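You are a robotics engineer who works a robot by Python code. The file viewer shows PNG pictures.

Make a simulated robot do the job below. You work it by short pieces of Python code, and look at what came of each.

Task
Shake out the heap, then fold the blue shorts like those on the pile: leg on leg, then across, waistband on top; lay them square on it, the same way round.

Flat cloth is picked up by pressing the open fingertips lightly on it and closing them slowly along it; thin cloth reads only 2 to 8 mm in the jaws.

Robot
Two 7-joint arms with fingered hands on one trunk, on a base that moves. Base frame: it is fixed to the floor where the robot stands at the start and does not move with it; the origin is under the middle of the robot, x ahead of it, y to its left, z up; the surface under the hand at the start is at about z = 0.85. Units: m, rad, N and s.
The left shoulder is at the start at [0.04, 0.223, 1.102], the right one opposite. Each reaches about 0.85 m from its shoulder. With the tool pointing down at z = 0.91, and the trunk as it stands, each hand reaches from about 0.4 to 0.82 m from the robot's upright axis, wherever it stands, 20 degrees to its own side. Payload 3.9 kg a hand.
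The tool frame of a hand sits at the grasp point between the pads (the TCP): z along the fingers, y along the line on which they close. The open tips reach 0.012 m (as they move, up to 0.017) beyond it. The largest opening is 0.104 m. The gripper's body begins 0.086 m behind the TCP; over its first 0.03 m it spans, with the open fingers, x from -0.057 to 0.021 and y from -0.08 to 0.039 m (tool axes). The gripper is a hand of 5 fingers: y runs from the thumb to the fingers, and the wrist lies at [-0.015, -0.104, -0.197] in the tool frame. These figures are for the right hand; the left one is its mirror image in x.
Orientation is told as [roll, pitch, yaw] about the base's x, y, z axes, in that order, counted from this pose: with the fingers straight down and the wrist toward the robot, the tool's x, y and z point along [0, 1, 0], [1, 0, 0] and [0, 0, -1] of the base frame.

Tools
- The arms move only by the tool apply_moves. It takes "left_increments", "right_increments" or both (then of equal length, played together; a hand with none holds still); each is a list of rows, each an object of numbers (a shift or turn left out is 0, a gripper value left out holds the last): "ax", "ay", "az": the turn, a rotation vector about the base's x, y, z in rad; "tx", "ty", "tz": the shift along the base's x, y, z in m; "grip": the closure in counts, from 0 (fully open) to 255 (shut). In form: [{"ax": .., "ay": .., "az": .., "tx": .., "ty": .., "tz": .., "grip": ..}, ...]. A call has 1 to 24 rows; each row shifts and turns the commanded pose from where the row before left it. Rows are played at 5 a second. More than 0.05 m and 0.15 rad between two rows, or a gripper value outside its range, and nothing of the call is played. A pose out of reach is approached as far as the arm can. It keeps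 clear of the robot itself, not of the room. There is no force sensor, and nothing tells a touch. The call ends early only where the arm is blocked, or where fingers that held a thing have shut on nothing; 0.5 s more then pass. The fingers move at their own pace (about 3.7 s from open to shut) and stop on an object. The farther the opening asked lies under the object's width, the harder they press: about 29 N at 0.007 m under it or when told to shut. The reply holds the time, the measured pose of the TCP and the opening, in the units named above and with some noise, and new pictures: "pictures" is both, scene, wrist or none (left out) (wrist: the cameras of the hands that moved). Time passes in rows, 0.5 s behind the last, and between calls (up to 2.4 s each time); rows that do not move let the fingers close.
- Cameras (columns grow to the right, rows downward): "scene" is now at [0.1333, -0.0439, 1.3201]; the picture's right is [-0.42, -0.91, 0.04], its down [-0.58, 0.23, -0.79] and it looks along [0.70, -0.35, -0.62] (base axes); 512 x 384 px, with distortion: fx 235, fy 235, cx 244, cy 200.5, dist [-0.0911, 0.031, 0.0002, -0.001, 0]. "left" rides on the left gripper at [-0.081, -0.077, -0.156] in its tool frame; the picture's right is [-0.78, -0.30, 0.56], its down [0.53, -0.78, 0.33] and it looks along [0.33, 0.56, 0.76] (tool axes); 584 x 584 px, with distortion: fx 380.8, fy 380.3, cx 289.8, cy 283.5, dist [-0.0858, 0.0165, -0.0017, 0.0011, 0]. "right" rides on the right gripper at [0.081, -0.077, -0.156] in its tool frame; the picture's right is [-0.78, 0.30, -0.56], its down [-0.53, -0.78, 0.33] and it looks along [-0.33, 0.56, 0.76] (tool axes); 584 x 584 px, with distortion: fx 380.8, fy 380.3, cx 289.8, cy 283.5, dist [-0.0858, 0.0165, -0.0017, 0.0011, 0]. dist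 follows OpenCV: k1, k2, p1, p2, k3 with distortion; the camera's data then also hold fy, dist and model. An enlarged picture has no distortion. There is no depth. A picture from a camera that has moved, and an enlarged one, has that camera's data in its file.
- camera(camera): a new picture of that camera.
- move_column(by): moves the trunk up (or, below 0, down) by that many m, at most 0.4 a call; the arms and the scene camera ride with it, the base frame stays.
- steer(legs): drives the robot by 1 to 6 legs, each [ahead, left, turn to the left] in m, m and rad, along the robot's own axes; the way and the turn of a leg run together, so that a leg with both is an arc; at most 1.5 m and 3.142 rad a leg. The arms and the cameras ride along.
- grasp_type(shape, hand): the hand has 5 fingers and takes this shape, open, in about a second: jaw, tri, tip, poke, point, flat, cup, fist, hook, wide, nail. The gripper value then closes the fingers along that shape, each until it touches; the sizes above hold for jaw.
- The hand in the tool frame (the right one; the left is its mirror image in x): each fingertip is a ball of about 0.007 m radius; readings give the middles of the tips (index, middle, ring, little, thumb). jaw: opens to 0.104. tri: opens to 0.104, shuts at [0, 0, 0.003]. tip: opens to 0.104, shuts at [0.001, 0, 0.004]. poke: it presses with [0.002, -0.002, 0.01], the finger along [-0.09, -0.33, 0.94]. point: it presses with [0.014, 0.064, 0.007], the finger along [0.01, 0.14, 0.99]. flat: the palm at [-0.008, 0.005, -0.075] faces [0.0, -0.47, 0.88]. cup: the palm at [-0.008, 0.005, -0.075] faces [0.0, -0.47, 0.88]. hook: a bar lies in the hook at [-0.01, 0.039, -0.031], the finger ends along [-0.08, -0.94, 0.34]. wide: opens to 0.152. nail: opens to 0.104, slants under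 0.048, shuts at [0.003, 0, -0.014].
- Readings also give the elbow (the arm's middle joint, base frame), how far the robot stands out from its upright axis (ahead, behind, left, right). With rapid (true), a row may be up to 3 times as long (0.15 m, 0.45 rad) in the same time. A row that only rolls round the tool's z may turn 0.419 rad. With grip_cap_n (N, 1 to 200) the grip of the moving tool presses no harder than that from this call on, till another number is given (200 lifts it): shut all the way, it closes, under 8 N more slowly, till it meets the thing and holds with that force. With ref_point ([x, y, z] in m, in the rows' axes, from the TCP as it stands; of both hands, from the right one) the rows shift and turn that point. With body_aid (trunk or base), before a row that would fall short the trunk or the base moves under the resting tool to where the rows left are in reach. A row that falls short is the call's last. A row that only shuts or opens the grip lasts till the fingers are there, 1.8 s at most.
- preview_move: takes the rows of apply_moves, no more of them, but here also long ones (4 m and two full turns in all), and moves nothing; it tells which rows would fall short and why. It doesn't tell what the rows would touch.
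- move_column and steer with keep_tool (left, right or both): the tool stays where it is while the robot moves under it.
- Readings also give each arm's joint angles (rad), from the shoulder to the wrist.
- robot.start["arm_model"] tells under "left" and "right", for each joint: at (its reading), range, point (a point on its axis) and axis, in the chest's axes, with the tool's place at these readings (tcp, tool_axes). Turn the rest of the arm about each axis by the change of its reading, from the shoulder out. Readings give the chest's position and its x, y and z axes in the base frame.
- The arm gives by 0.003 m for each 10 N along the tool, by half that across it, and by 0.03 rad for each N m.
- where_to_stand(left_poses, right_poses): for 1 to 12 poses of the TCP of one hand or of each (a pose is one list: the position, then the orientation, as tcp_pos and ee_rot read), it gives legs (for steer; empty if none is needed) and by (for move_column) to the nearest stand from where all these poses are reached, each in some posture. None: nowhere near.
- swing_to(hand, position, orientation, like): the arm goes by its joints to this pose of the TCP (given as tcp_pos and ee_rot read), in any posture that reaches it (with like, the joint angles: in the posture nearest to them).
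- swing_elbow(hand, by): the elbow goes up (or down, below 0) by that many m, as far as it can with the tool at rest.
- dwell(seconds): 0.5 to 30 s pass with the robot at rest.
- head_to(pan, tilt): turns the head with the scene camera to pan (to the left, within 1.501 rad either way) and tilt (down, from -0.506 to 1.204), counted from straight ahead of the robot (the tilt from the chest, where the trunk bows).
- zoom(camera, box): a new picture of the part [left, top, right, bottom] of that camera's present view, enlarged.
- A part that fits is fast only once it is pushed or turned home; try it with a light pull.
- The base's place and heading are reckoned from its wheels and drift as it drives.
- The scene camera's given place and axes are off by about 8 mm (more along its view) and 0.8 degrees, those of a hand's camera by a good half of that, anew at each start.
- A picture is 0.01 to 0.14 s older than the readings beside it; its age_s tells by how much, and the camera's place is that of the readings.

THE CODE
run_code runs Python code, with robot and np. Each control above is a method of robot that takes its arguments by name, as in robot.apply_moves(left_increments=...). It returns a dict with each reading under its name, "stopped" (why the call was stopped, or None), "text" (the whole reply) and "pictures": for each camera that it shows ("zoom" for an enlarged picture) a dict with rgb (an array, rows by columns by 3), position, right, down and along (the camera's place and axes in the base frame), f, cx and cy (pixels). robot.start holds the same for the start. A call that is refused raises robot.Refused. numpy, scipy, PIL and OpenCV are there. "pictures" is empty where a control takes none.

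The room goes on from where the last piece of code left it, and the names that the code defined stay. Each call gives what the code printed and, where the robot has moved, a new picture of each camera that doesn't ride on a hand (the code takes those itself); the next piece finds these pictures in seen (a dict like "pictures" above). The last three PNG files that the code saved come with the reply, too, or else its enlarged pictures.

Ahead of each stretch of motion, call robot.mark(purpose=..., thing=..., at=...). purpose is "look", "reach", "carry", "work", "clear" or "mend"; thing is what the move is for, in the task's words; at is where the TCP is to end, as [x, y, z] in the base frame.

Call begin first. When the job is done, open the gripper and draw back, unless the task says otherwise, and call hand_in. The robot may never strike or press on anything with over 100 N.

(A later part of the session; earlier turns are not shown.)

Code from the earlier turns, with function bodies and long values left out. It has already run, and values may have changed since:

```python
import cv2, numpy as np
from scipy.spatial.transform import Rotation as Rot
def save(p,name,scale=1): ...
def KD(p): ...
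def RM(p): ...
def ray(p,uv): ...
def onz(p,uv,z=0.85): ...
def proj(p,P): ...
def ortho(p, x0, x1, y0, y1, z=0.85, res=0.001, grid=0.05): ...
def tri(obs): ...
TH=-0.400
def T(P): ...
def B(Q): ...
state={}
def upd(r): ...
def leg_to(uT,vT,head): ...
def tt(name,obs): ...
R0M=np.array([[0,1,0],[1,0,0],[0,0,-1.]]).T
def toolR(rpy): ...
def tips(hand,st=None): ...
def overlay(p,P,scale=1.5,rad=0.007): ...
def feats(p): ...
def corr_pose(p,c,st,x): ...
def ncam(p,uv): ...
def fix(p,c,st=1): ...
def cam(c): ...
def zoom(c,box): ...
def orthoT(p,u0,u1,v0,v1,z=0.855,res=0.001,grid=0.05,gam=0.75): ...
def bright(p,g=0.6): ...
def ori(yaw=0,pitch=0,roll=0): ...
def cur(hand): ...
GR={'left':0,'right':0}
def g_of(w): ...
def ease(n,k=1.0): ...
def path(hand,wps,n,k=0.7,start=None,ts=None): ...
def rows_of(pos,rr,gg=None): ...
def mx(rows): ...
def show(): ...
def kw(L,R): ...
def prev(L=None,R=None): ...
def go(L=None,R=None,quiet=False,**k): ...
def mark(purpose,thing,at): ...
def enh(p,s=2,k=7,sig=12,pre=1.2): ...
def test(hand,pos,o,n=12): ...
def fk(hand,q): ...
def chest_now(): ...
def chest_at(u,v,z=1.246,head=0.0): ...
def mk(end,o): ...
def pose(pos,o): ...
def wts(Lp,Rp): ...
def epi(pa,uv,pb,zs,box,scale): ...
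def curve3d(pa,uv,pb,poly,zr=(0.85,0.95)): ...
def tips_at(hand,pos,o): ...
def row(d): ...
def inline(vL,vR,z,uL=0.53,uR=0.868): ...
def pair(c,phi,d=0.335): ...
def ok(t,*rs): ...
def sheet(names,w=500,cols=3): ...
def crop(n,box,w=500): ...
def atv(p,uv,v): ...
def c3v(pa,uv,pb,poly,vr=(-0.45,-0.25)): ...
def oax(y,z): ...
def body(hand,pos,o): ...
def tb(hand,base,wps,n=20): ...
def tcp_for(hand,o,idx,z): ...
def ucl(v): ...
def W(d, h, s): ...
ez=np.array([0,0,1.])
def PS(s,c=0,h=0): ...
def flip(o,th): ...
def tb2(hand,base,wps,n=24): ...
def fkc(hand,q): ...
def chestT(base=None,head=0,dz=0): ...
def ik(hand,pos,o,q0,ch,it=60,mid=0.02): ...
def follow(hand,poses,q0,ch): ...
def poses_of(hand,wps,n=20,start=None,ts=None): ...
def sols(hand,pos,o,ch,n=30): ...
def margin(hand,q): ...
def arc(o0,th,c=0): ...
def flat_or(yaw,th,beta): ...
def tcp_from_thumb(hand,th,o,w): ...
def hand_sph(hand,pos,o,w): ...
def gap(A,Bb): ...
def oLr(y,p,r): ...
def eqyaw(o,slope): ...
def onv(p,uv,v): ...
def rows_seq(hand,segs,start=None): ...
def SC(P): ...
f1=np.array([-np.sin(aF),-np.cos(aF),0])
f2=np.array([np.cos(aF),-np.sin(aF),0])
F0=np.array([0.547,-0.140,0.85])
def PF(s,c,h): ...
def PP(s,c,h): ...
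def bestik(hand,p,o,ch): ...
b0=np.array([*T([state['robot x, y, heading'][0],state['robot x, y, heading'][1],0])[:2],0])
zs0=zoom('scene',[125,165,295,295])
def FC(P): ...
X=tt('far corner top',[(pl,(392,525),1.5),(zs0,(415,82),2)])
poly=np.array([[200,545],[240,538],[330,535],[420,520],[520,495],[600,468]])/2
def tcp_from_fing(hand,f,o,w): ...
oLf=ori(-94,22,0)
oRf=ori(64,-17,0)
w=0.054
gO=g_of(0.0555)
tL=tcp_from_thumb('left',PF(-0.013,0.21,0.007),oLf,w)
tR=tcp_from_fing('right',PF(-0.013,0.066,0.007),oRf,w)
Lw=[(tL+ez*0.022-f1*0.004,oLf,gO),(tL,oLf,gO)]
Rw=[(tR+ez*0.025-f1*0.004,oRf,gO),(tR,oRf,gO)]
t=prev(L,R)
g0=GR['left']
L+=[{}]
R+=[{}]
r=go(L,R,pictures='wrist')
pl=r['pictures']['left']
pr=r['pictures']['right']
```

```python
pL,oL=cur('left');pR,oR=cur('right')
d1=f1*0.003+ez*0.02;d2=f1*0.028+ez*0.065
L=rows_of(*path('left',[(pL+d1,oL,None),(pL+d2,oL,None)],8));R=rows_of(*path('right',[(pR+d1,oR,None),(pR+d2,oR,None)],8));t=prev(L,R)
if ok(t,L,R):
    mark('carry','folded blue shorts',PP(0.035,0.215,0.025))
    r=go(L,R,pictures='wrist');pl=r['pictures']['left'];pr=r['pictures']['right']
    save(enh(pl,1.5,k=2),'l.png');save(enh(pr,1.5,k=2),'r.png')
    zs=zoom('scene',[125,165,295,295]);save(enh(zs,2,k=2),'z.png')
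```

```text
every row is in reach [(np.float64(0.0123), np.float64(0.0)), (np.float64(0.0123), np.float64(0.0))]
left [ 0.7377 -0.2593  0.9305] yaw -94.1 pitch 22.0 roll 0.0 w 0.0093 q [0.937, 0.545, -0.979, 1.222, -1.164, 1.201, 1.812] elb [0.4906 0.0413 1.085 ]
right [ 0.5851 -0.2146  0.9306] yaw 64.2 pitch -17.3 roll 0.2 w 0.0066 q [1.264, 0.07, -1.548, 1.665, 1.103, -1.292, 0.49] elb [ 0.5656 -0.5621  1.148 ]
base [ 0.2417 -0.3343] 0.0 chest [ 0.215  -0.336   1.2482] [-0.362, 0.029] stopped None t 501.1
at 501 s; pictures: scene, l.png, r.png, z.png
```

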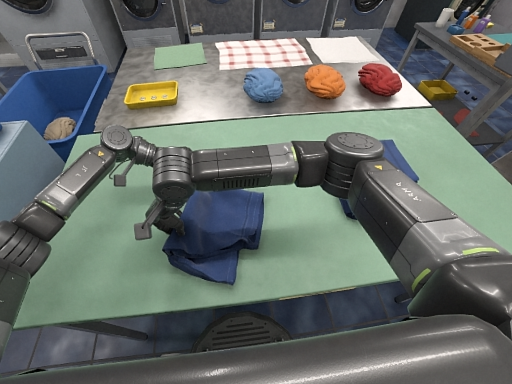

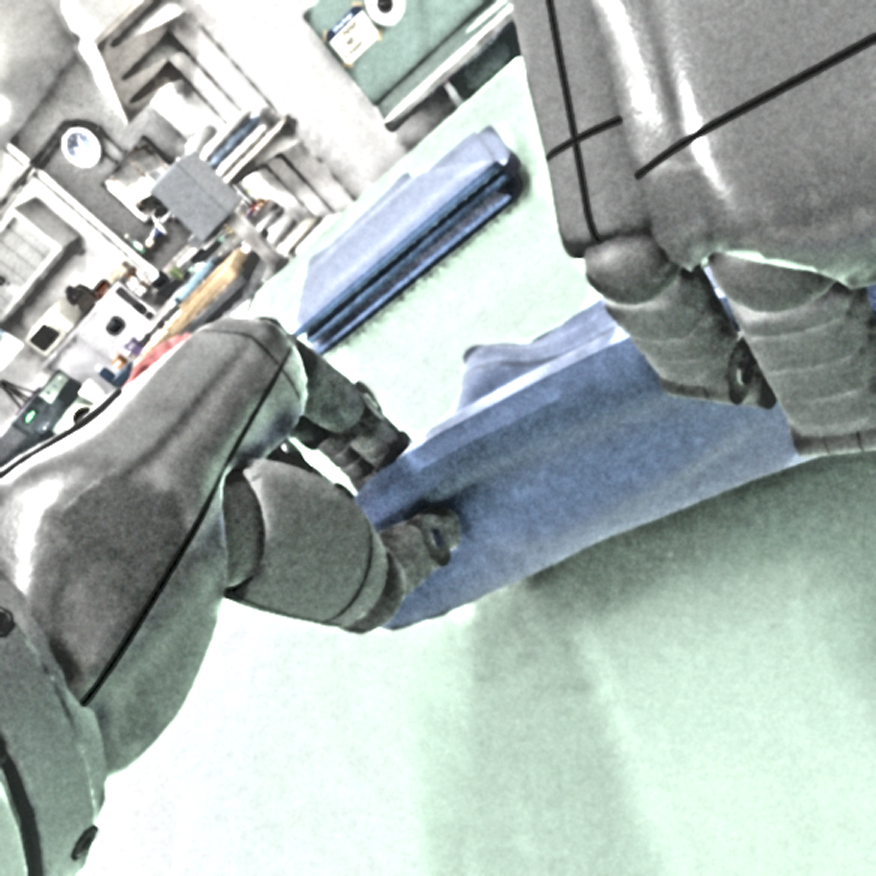

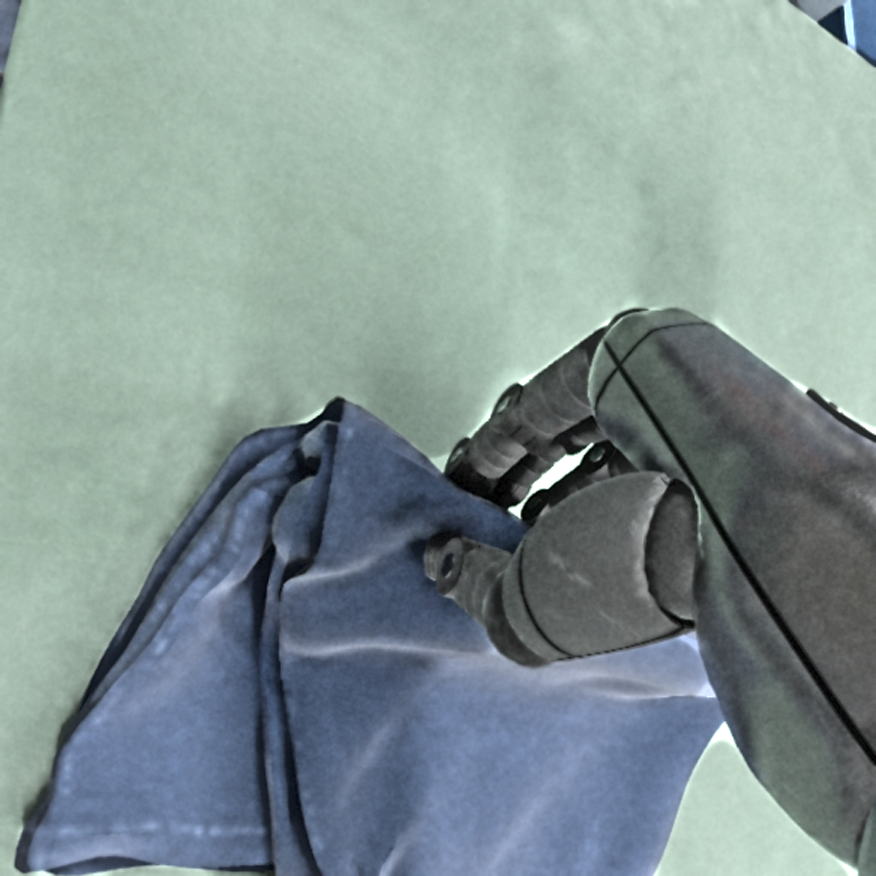

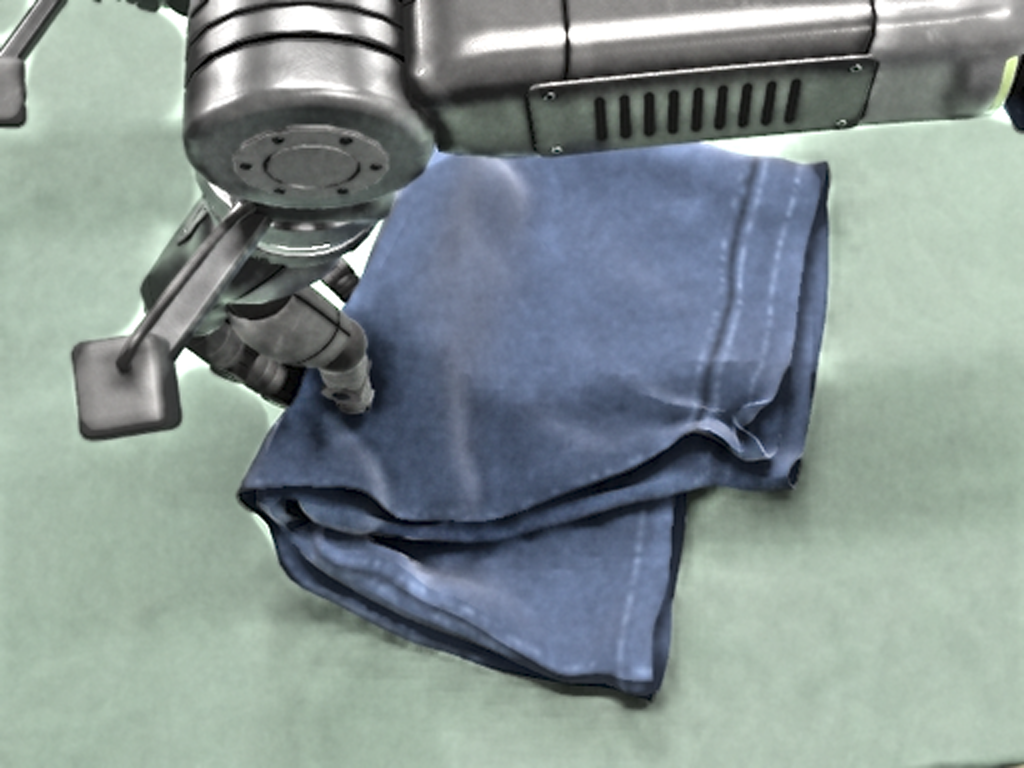

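```python
pL,oL=cur('left');pR,oR=cur('right');mid0=(pL+pR)/2;half=(pL-pR)/2;half[2]=0
print(np.round(FC(pL),3),np.round(FC(pR),3),np.round(mid0,3),np.linalg.norm(half)*2)
def pair(mid,rot,tiltL=0,tiltR=None):
    "both hands for a mid point, a turn about z (deg) and a tilt about the fold (deg, + = towards hanging)"
    Rz=Rot.from_euler('z',rot,degrees=True);h=Rz.apply(half);ax=h/np.linalg.norm(h)
    if tiltR is None: tiltR=tiltL
    return (np.array(mid)+h,Rot.from_rotvec(ax*np.radians(tiltL))*Rz*oL),(np.array(mid)-h,Rot.from_rotvec(ax*np.radians(tiltR))*Rz*oR)
A=[pair(mid0+f1*0.07+ez*0.085,0,4),pair(mid0+f1*0.135+ez*0.165+f2*0.012,4,8),pair([0.70,-0.41,1.15],13,10),pair([0.733,-0.42,1.165],17.5,10)]
for k in (0,1): print([np.round(a[k][0],3).tolist() for a in A])
L=rows_of(*path('left',[(*a[0],None) for a in A],22,ts=[0.3,0.6,0.87,1]));R=rows_of(*path('right',[(*a[1],None) for a in A],22,ts=[0.3,0.6,0.87,1]));t=prev(L,R)
for base in [(0.272,-0.845),(0.272,-0.90),(0.272,-0.80)]:
    sh=b0-np.array([*base,0])
    C=[A[1],A[3],pair(np.array([0.763,-0.93,1.14])+sh,17.5,10),pair(np.array([0.763,-0.82,1.03])+sh,17.5,-3),pair(np.array([0.763,-0.715,0.92])+sh,17.5,-20,-18)]
    t=robot.preview_move(left_increments=rows_seq('left',[(*c[0],4) for c in C]),right_increments=rows_seq('right',[(*c[1],4) for c in C]))['text']
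    print(base,[l[:200] for l in t.split('\n') if 'fingertips' not in l])
print([round(gap(hand_sph('left',*c[0],0.02),hand_sph('right',*c[1],0.02)),3) for c in C])
```

```text
[0.062 0.216 0.081] [0.061 0.057 0.081] [ 0.661 -0.237  0.931] 0.15897789154470507
[[0.718, -0.327, 1.016], [0.713, -0.387, 1.096], [0.779, -0.415, 1.15], [0.812, -0.418, 1.165]]
[[0.566, -0.282, 1.016], [0.558, -0.353, 1.096], [0.621, -0.405, 1.15], [0.654, -0.422, 1.165]]
every row is in reach [(np.float64(0.0223), np.float64(0.036)), (np.float64(0.0233), np.float64(0.036))]
(0.272, -0.845) ['every row is in reach']
(0.272, -0.9) ['right hand would fall short: row 20 (row 20: joint 2 at its end (1 is at the shoulder); short by 0.009 m and 0.017 rad; the last pose is in reach with the trunk moved by -0.15 m; with body_aid the rob']
(0.272, -0.8) ['every row is in reach']
[np.float64(0.038), np.float64(0.038), np.float64(0.038), np.float64(0.038), np.float64(0.04)]
at 501 s; pictures: scene
```

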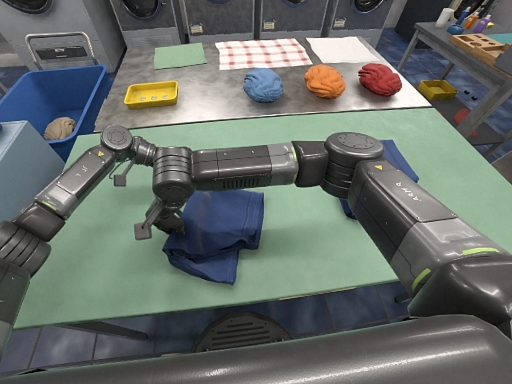

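```python
if ok(prev(L,R),L,R):
    r=go(L,R,pictures='wrist');pl=r['pictures']['left'];pr=r['pictures']['right']
    save(enh(pl,1.5,k=2),'l.png');save(enh(pr,1.5,k=2),'r.png')
    zs=zoom('scene',[170,40,430,270]);save(enh(zs,2,k=2),'z.png')
```

```text
every row is in reach [(np.float64(0.0223), np.float64(0.036)), (np.float64(0.0233), np.float64(0.036))]
left [ 0.8128 -0.4202  1.1651] yaw -77.3 pitch 12.1 roll 1.9 w 0.009 q [1.522, 0.159, -1.124, 1.051, -1.452, 1.154, 2.597] elb [ 0.5788 -0.0799  1.24  ]
right [ 0.6541 -0.4234  1.1648] yaw 82.3 pitch -6.9 roll 1.9 w 0.0066 q [1.503, 0.634, -1.065, 1.768, 1.78, -1.539, -0.257] elb [ 0.5278 -0.7399  1.238 ]
base [ 0.2417 -0.3343] 0.0 chest [ 0.2158 -0.3386  1.2481] [-0.362, 0.029] stopped None t 506.0
at 507 s; pictures: scene, l.png, r.png, z.png
```

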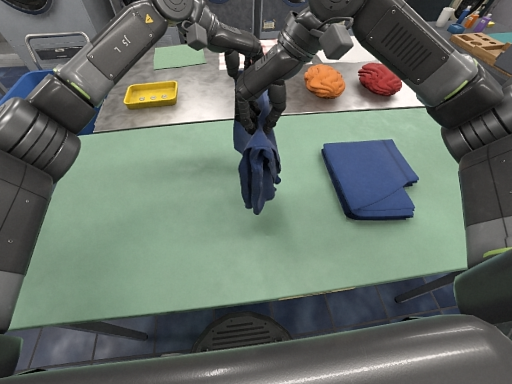

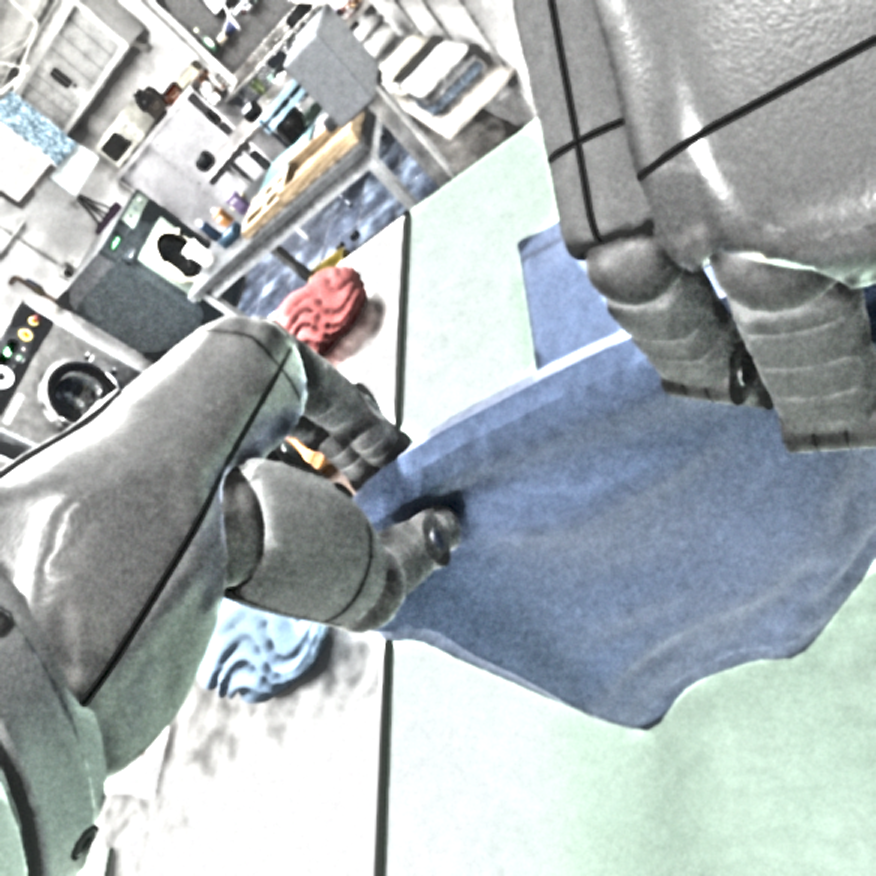

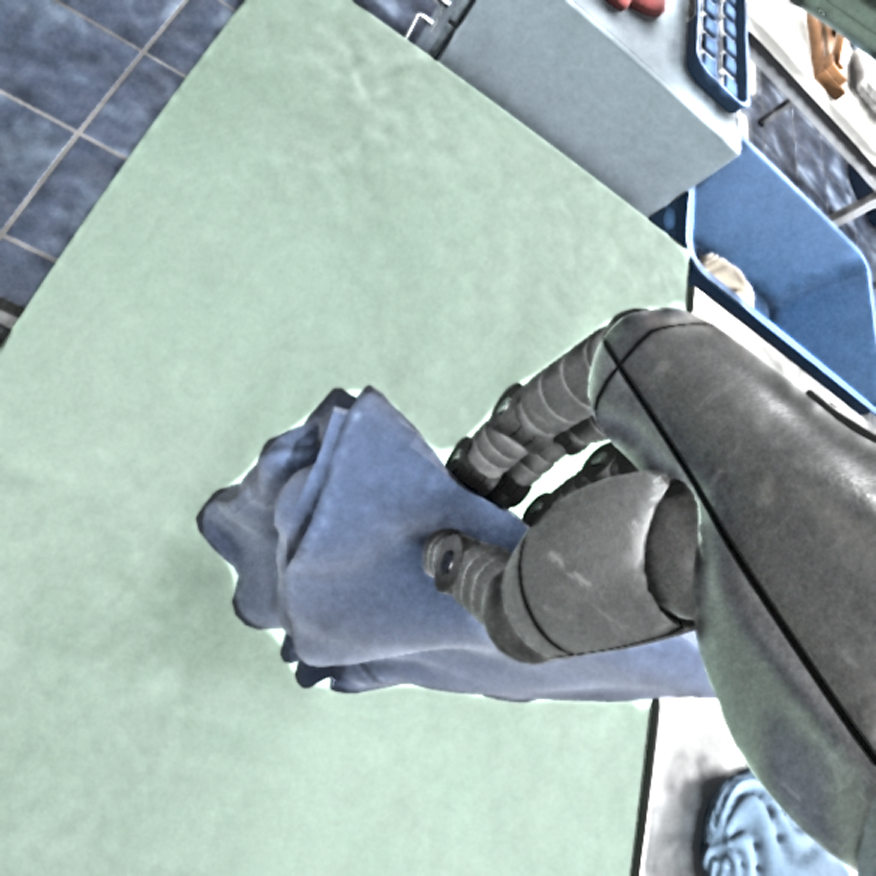

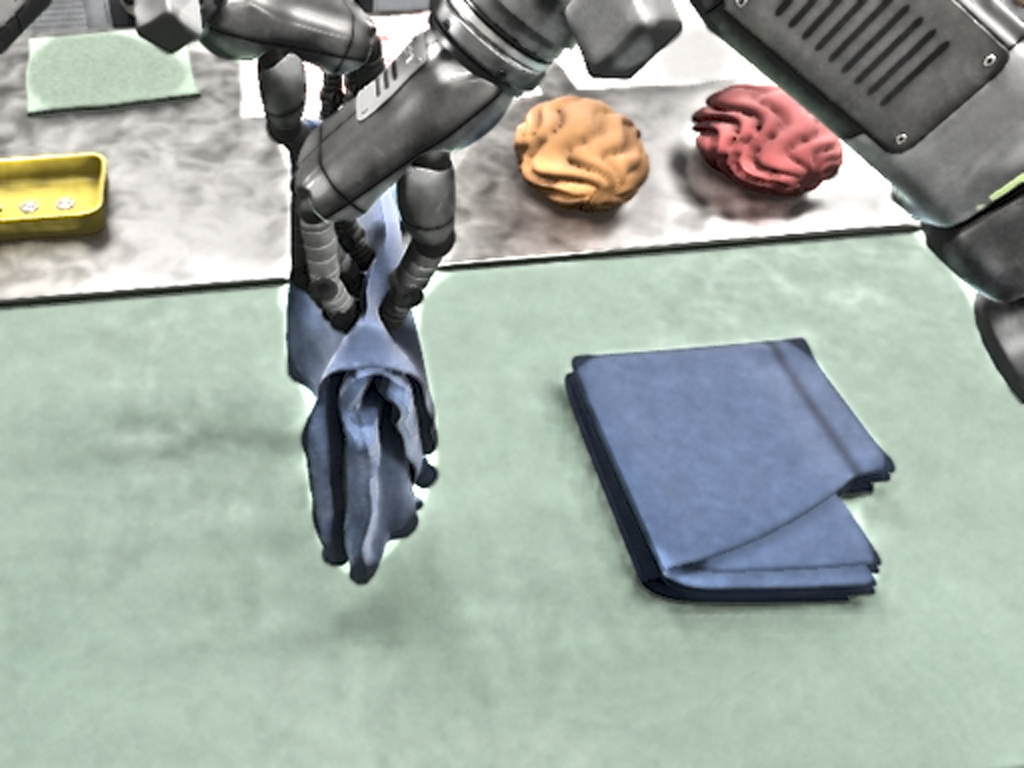

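```python
for a in [(200,520),(240,622),(288,657),(305,684),(340,690)]:
    for b in [(362,581),(333,563),(410,532),(428,485),(432,450)]:
        X,e=tri([(pr,np.array(a)/1.5),(zs,np.array(b)/2)])
        if max(e)<0.004: print(a,b,np.round(T(X),3),np.round(e,4))
tt('lower leg inner corner',[(pl,(650,728),1.5),(zs,(290,375),2)])
z2=zoom('scene',[225,135,300,220]);save(enh(z2,2,k=3),'z.png')
```

```text
(200, 520) (362, 581) [ 0.601 -0.413  0.958] [0.0009 0.0009]
(200, 520) (432, 450) [ 0.586 -0.441  1.126] [0.0023 0.0023]
(240, 622) (410, 532) [ 0.649 -0.462  0.948] [0.0017 0.0017]
(240, 622) (428, 485) [ 0.632 -0.463  1.031] [0.0016 0.0016]
(288, 657) (410, 532) [ 0.71  -0.478  0.86 ] [0.0023 0.0023]
(288, 657) (428, 485) [ 0.676 -0.476  0.976] [0.0014 0.0014]
(288, 657) (432, 450) [ 0.66  -0.472  1.036] [0.0022 0.0022]
(305, 684) (410, 532) [ 0.755 -0.495  0.792] [0.0001 0.0001]
(305, 684) (428, 485) [ 0.706 -0.489  0.936] [0.0002 0.0002]
(305, 684) (432, 450) [ 0.683 -0.482  1.007] [0.0038 0.0038]
(340, 690) (432, 450) [ 0.714 -0.487  0.975] [0.0021 0.0021]
lower leg inner corner [ 0.8269 -0.3804  0.9666] [0.002 0.002]
at 507 s; pictures: z.png
```

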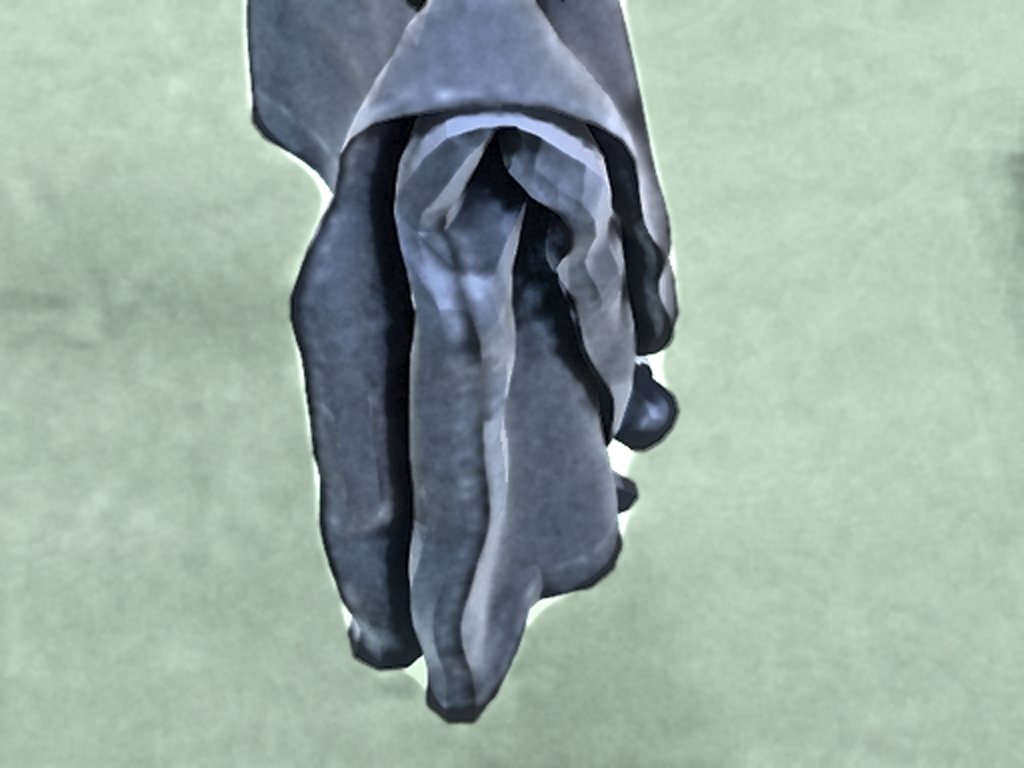

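```python
r=upd(robot.steer(legs=[leg_to(0.27,-0.86,TH)])); show()
b0=np.array([*T([state['robot x, y, heading'][0],state['robot x, y, heading'][1],0])[:2],0])
zs=zoom('scene',[130,60,370,270]);save(enh(zs,2,k=2),'z.png');save(orthoT(zs,0.50,1.0,-1.10,-0.55,z=0.893,res=0.0006),'o.png')
pl=cam('left');pr=cam('right');save(enh(pr,1.5,k=2),'r.png')
```

```text
left [ 0.843  -0.956   1.1653] yaw -77.2 pitch 12.2 roll 1.9 w 0.009 q [1.522, 0.162, -1.122, 1.054, -1.452, 1.154, 2.599] elb [ 0.6086 -0.6178  1.24  ]
right [ 0.6837 -0.9593  1.1651] yaw 82.4 pitch -7.0 roll 1.8 w 0.0066 q [1.503, 0.632, -1.066, 1.772, 1.778, -1.538, -0.253] elb [ 0.5589 -1.2783  1.238 ]
base [ 0.2726 -0.8739] 0.011 chest [ 0.2461 -0.8758  1.2481] [-0.362, 0.029] stopped None t 510.7
at 512 s; pictures: scene, z.png, o.png, r.png
```

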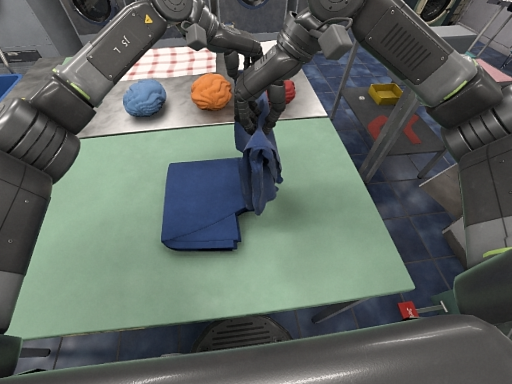

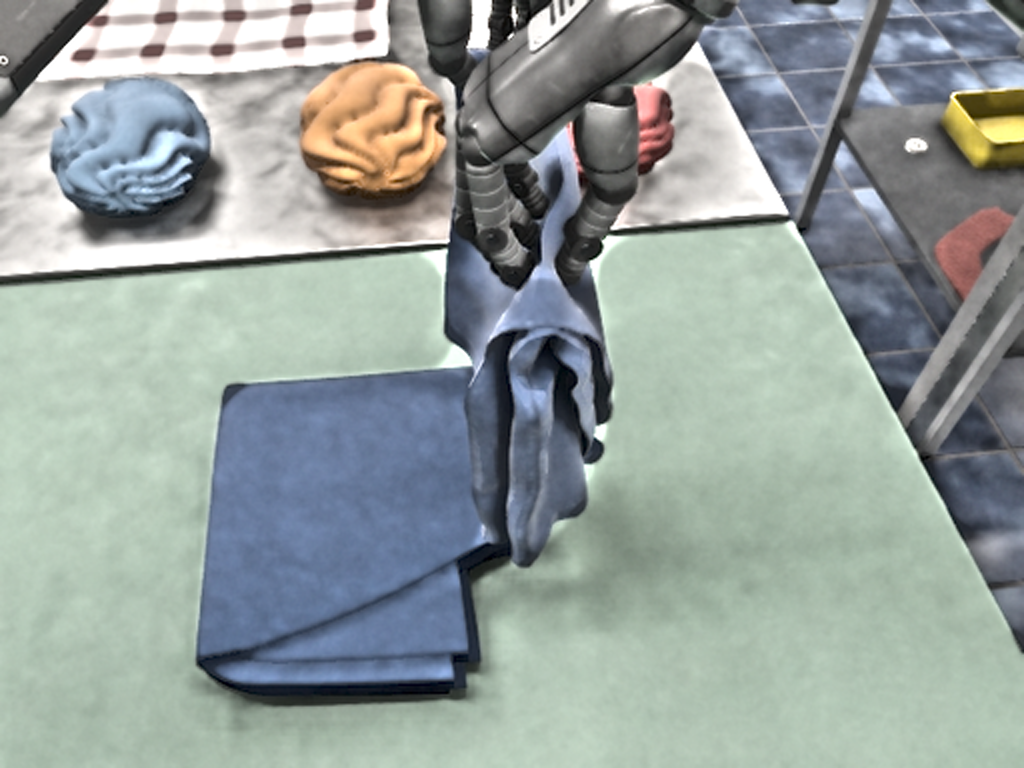

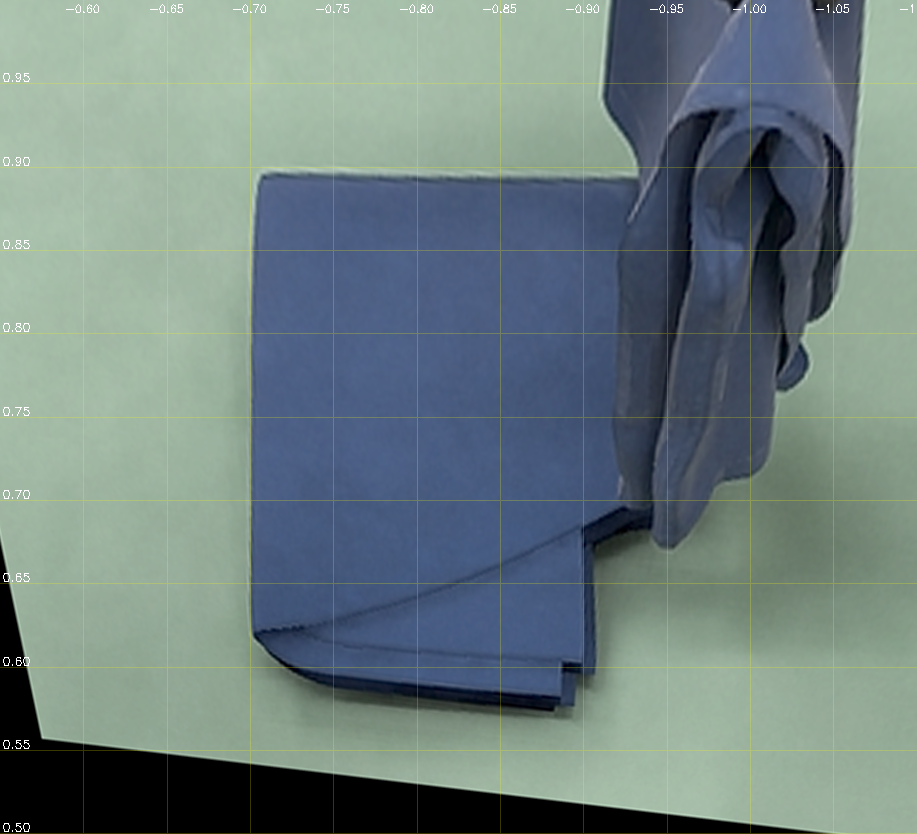

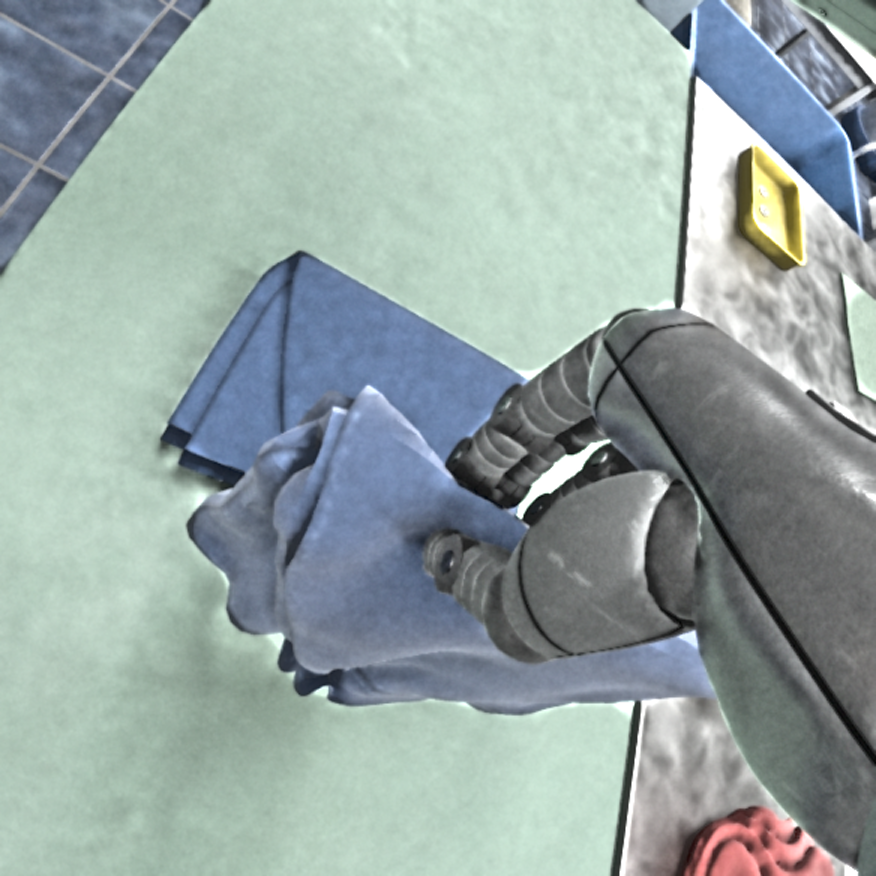

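```python
tt('pile near fold',[(pr,(300,253),1.5),(zs,(200,659),2)])
tt('pile hem corner',[(pr,(168,425),1.5),(zs,(453,654),2)])
pL,oL=cur('left');pR,oR=cur('right');mid0=(pL+pR)/2;half=(pL-pR)/2;half[2]=0;print(mid0)
C=[pair([0.764,-0.962,1.125],-0.5,-2),pair([0.764,-0.935,1.095],-1,-4),pair([0.764,-0.87,1.068],-1,-8)]
L=rows_of(*path('left',[(*a[0],None) for a in C],14,ts=[0.3,0.55,1]));R=rows_of(*path('right',[(*a[1],None) for a in C],14,ts=[0.3,0.55,1]));t=prev(L,R)
if ok(t,L,R):
    mark('carry','folded blue shorts: onto the pile',[0.684,-0.727,0.92])
    r=go(L,R,pictures='wrist');pl=r['pictures']['left'];pr=r['pictures']['right']
    save(enh(pl,1.5,k=2),'l.png');save(enh(pr,1.5,k=2),'r.png')
    zs=zoom('scene',[130,100,330,270]);save(enh(zs,2,k=2),'z.png')
```

```text
pile near fold [ 0.6201 -0.7042  0.8978] [0.0016 0.0016]
pile hem corner [ 0.5903 -0.8902  0.9169] [0.0026 0.0026]
[ 0.7634 -0.9576  1.1652]
every row is in reach [(np.float64(0.0179), np.float64(0.015)), (np.float64(0.0185), np.float64(0.015))]
left [ 0.8436 -0.8707  1.0673] yaw -77.9 pitch 19.7 roll -0.0 w 0.0081 q [1.241, 0.408, -1.04, 1.21, -1.346, 1.052, 2.342] elb [ 0.5764 -0.5391  1.157 ]
right [ 0.6849 -0.8717  1.0679] yaw 81.3 pitch -14.7 roll 0.6 w 0.0063 q [1.431, 0.375, -1.265, 1.707, 1.52, -1.45, -0.112] elb [ 0.5938 -1.2016  1.209 ]
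base [ 0.2726 -0.8741] 0.009 chest [ 0.2463 -0.8766  1.2474] [-0.362, 0.029] stopped None t 517.8
at 518 s; pictures: scene, l.png, r.png, z.png
```

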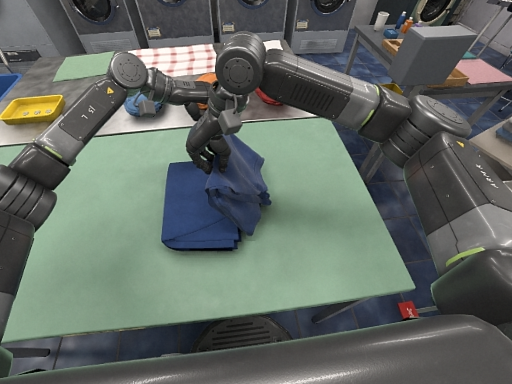

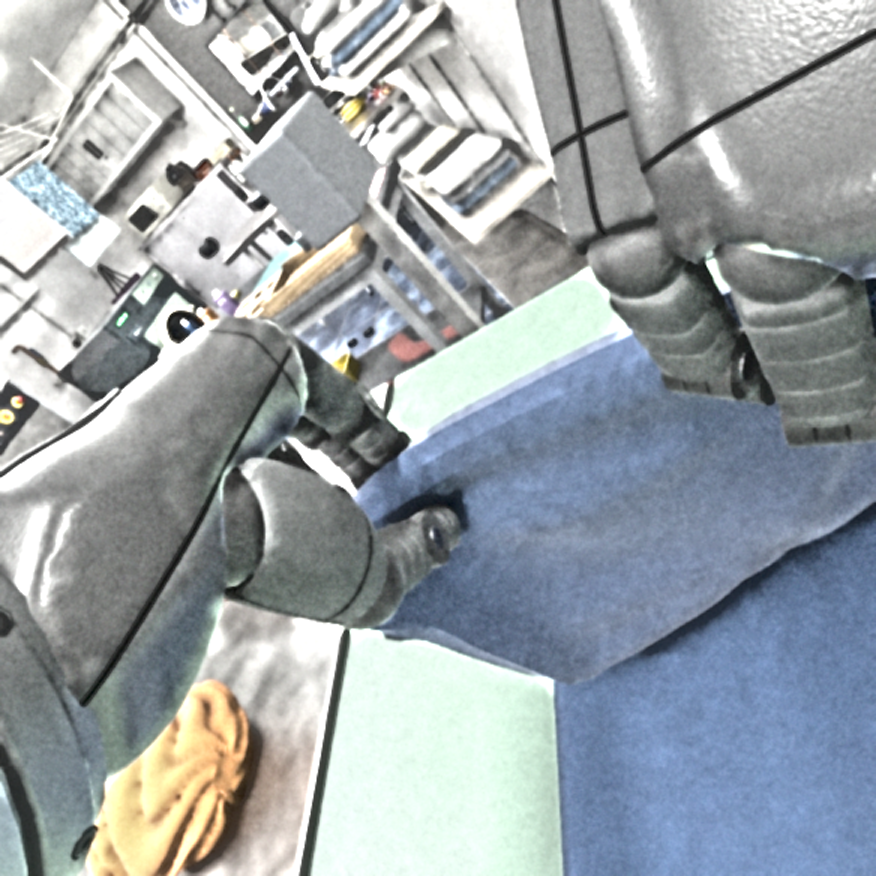

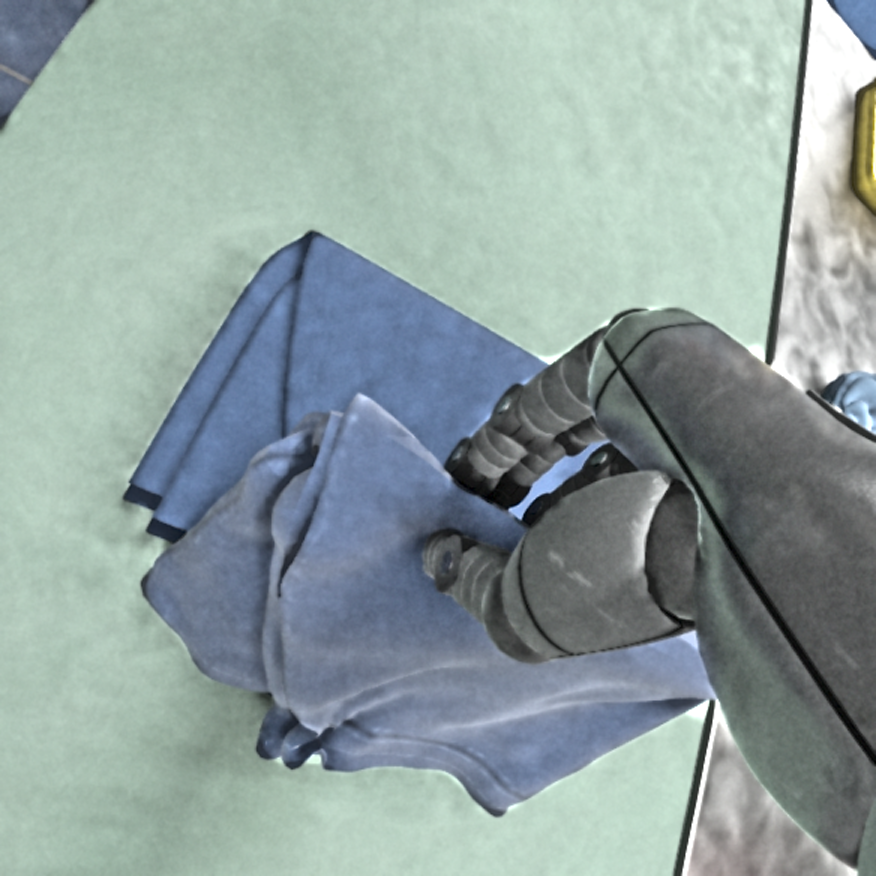

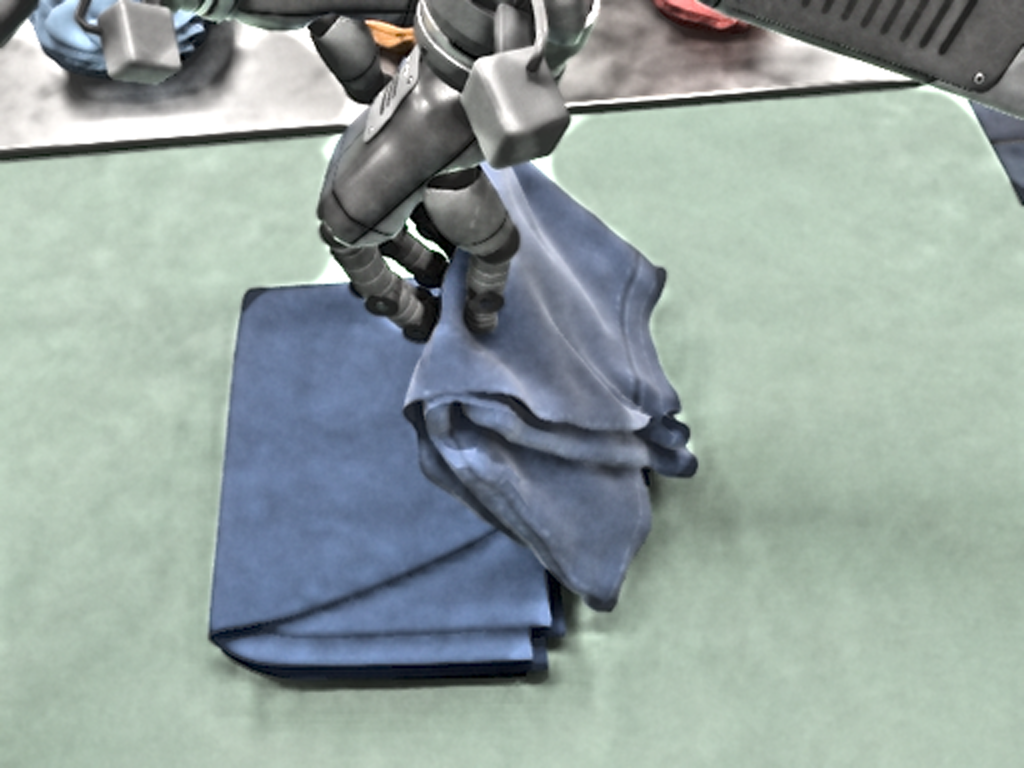

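```python
tt('far waist',[(pr,(500,813),1.5),(zs,(665,272),2)])
tt('near waist',[(pr,(262,757),1.5),(zs,(695,470),2)])
tt('hem outer',[(pr,(143,583),1.5),(zs,(603,610),2)])
tt('near apex',[(pr,(360,396),1.5),(zs,(405,405),2)])
tt('pile near fold',[(pr,(313,233),1.5),(zs,(211,637),2)])
for z in(0.893,0.9,0.91): print(np.round(T(onz(pl,np.array([[555,680],[580,683],[562,870]])/1.5,z)),3).tolist())
```

```text
far waist [ 0.9092 -1.0221  0.8609] [0.0027 0.0027]
near waist [ 0.7191 -1.0111  0.8648] [0.0026 0.0026]
hem outer [ 0.6154 -0.9326  0.879 ] [0.0008 0.0008]
near apex [ 0.6477 -0.8373  1.0576] [0.0011 0.0011]
pile near fold [ 0.6206 -0.6994  0.8939] [0.0032 0.0032]
[[0.899, -0.886, 0.893], [0.883, -0.881, 0.893], [0.901, -0.794, 0.893]]
[[0.895, -0.883, 0.9], [0.88, -0.878, 0.9], [0.897, -0.793, 0.9]]
[[0.89, -0.879, 0.91], [0.875, -0.875, 0.91], [0.891, -0.792, 0.91]]
at 518 s; pictures: none, as the robot has not moved
```

```python
C=[pair([0.746,-0.805,1.012],-1.2,-14),pair([0.747,-0.755,0.958],-1.4,-23,-22),pair([0.749,-0.730,0.922],-1.4,-30,-28)]
L=rows_of(*path('left',[(*a[0],None) for a in C],16,ts=[0.42,0.78,1]));R=rows_of(*path('right',[(*a[1],None) for a in C],16,ts=[0.42,0.78,1]));t=prev(L,R)
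print(gap(hand_sph('left',*C[-1][0],0.04),hand_sph('right',*C[-1][1],0.04)),[(lambda S:(S[:,2]-S[:,3]).min())(hand_sph(h,*C[-1][k],0.01)) for k,h in enumerate(('left','right'))])
if ok(t,L,R):
    r=go(L,R,pictures='wrist');pl=r['pictures']['left'];pr=r['pictures']['right']
    save(enh(pl,1.5,k=2),'l.png');save(enh(pr,1.5,k=2),'r.png')
    zs=zoom('scene',[130,130,310,270]);save(enh(zs,2,k=2),'z.png')
```

```text
every row is in reach [(np.float64(0.0179), np.float64(0.038)), (np.float64(0.018), np.float64(0.034))]
0.04063298495369853 [np.float64(0.903567603964058), np.float64(0.9036216283642295)]
left [ 0.8279 -0.73    0.9222] yaw -75.1 pitch 41.7 roll -5.7 w 0.0072 q [0.834, 0.501, -0.726, 0.824, -0.894, 1.269, 1.539] elb [ 0.509  -0.5079  1.061 ]
right [ 0.6694 -0.7291  0.9221] yaw 79.3 pitch -34.7 roll -3.3 w 0.006 q [1.319, -0.267, -1.569, 1.052, 1.278, -1.464, -0.086] elb [ 0.5851 -0.9936  1.169 ]
base [ 0.2726 -0.8741] 0.009 chest [ 0.2458 -0.8746  1.2474] [-0.362, 0.029] stopped None t 521.8
at 522 s; pictures: scene, l.png, r.png, z.png
```

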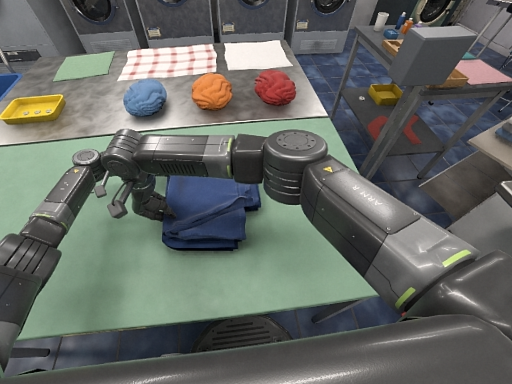

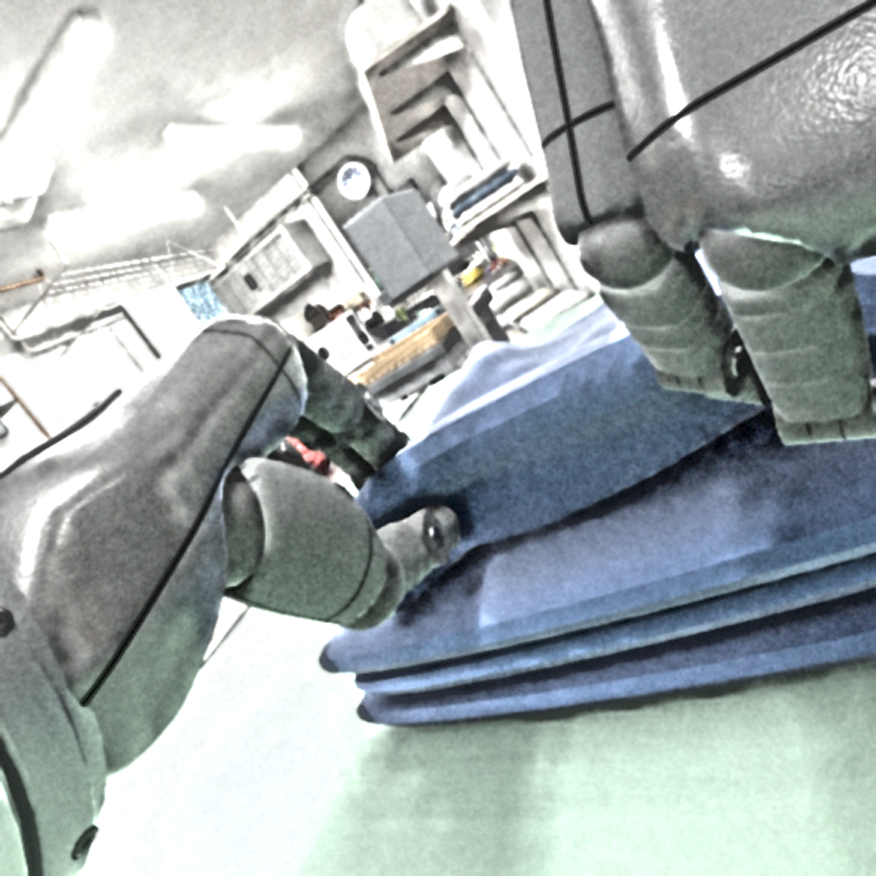

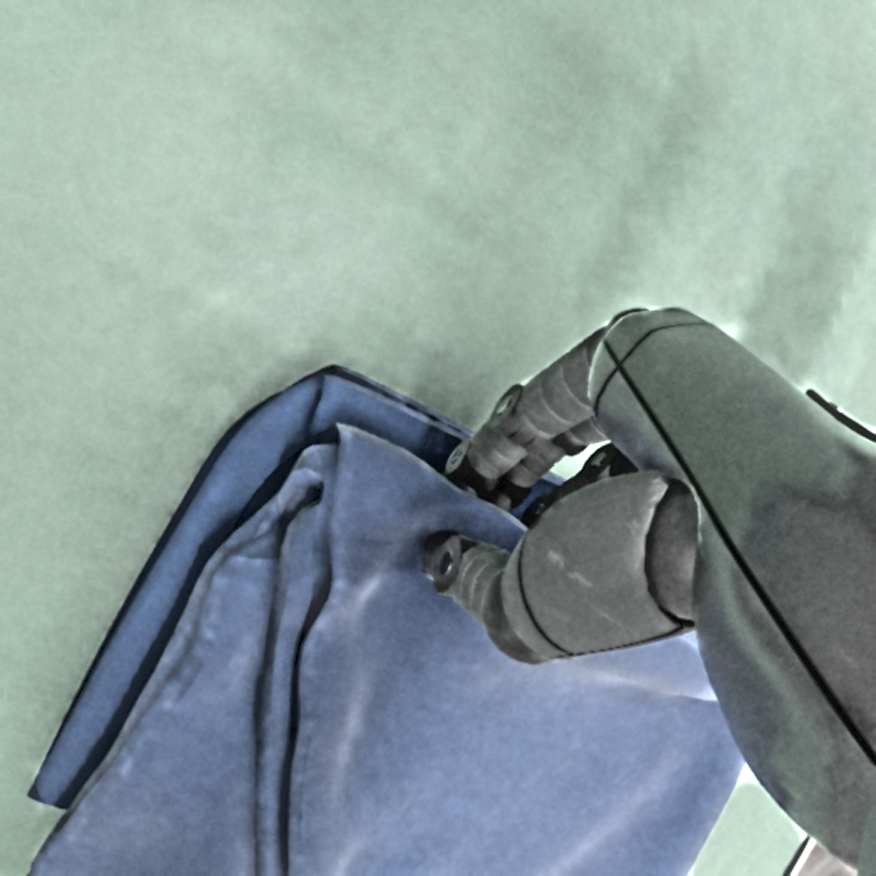

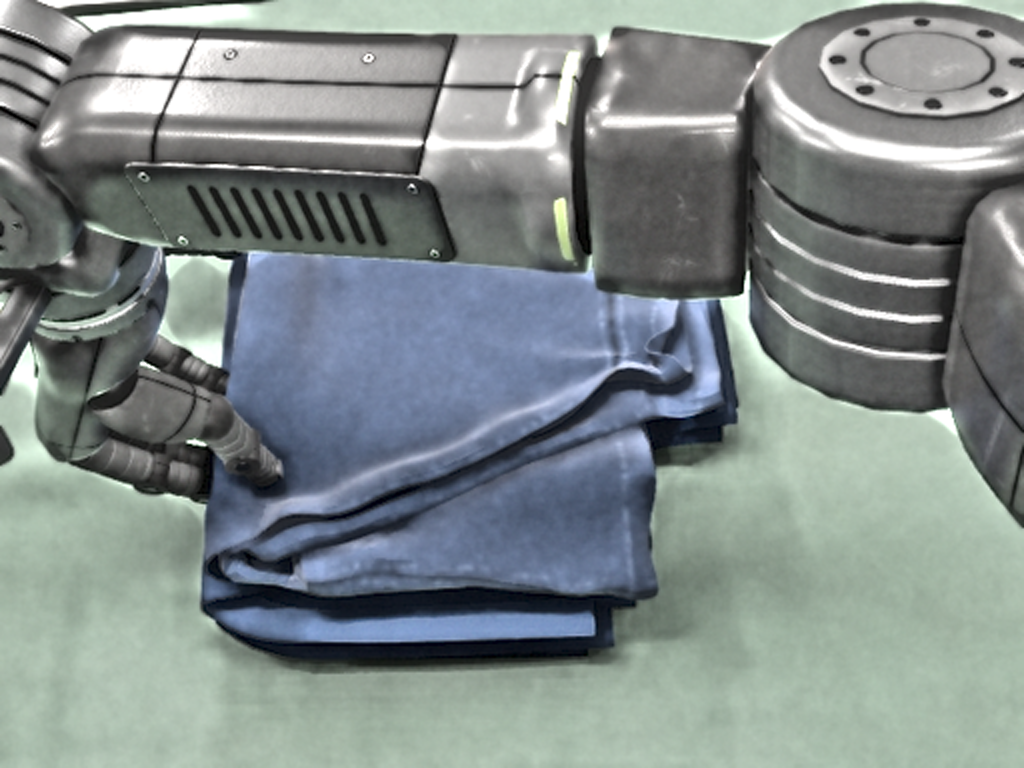

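```python
tt('near apex',[(pr,(338,424),1.5),(zs,(209,562),2)])
tt('pile near fold',[(pr,(327,374),1.5),(zs,(204,604),2)])
tt('pile leg corner',[(pr,(30,792),1.5),(zs,(594,637),2)])
save(orthoT(zs,0.54,0.94,-1.02,-0.64,z=0.905,res=0.0005),'o.png')
zl=zoom('left',[180,280,340,480]);save(enh(zl,1.5,k=2),'l.png')
zr=zoom('right',[400,400,560,584]);save(enh(zr,1.5,k=2),'r.png')
```

```text
near apex [ 0.6274 -0.7101  0.918 ] [0.002 0.002]
pile near fold [ 0.6232 -0.6986  0.8848] [0.0015 0.0015]
pile leg corner [ 0.5854 -0.886   0.8852] [0.0007 0.0007]
at 522 s; pictures: o.png, l.png, r.png
```

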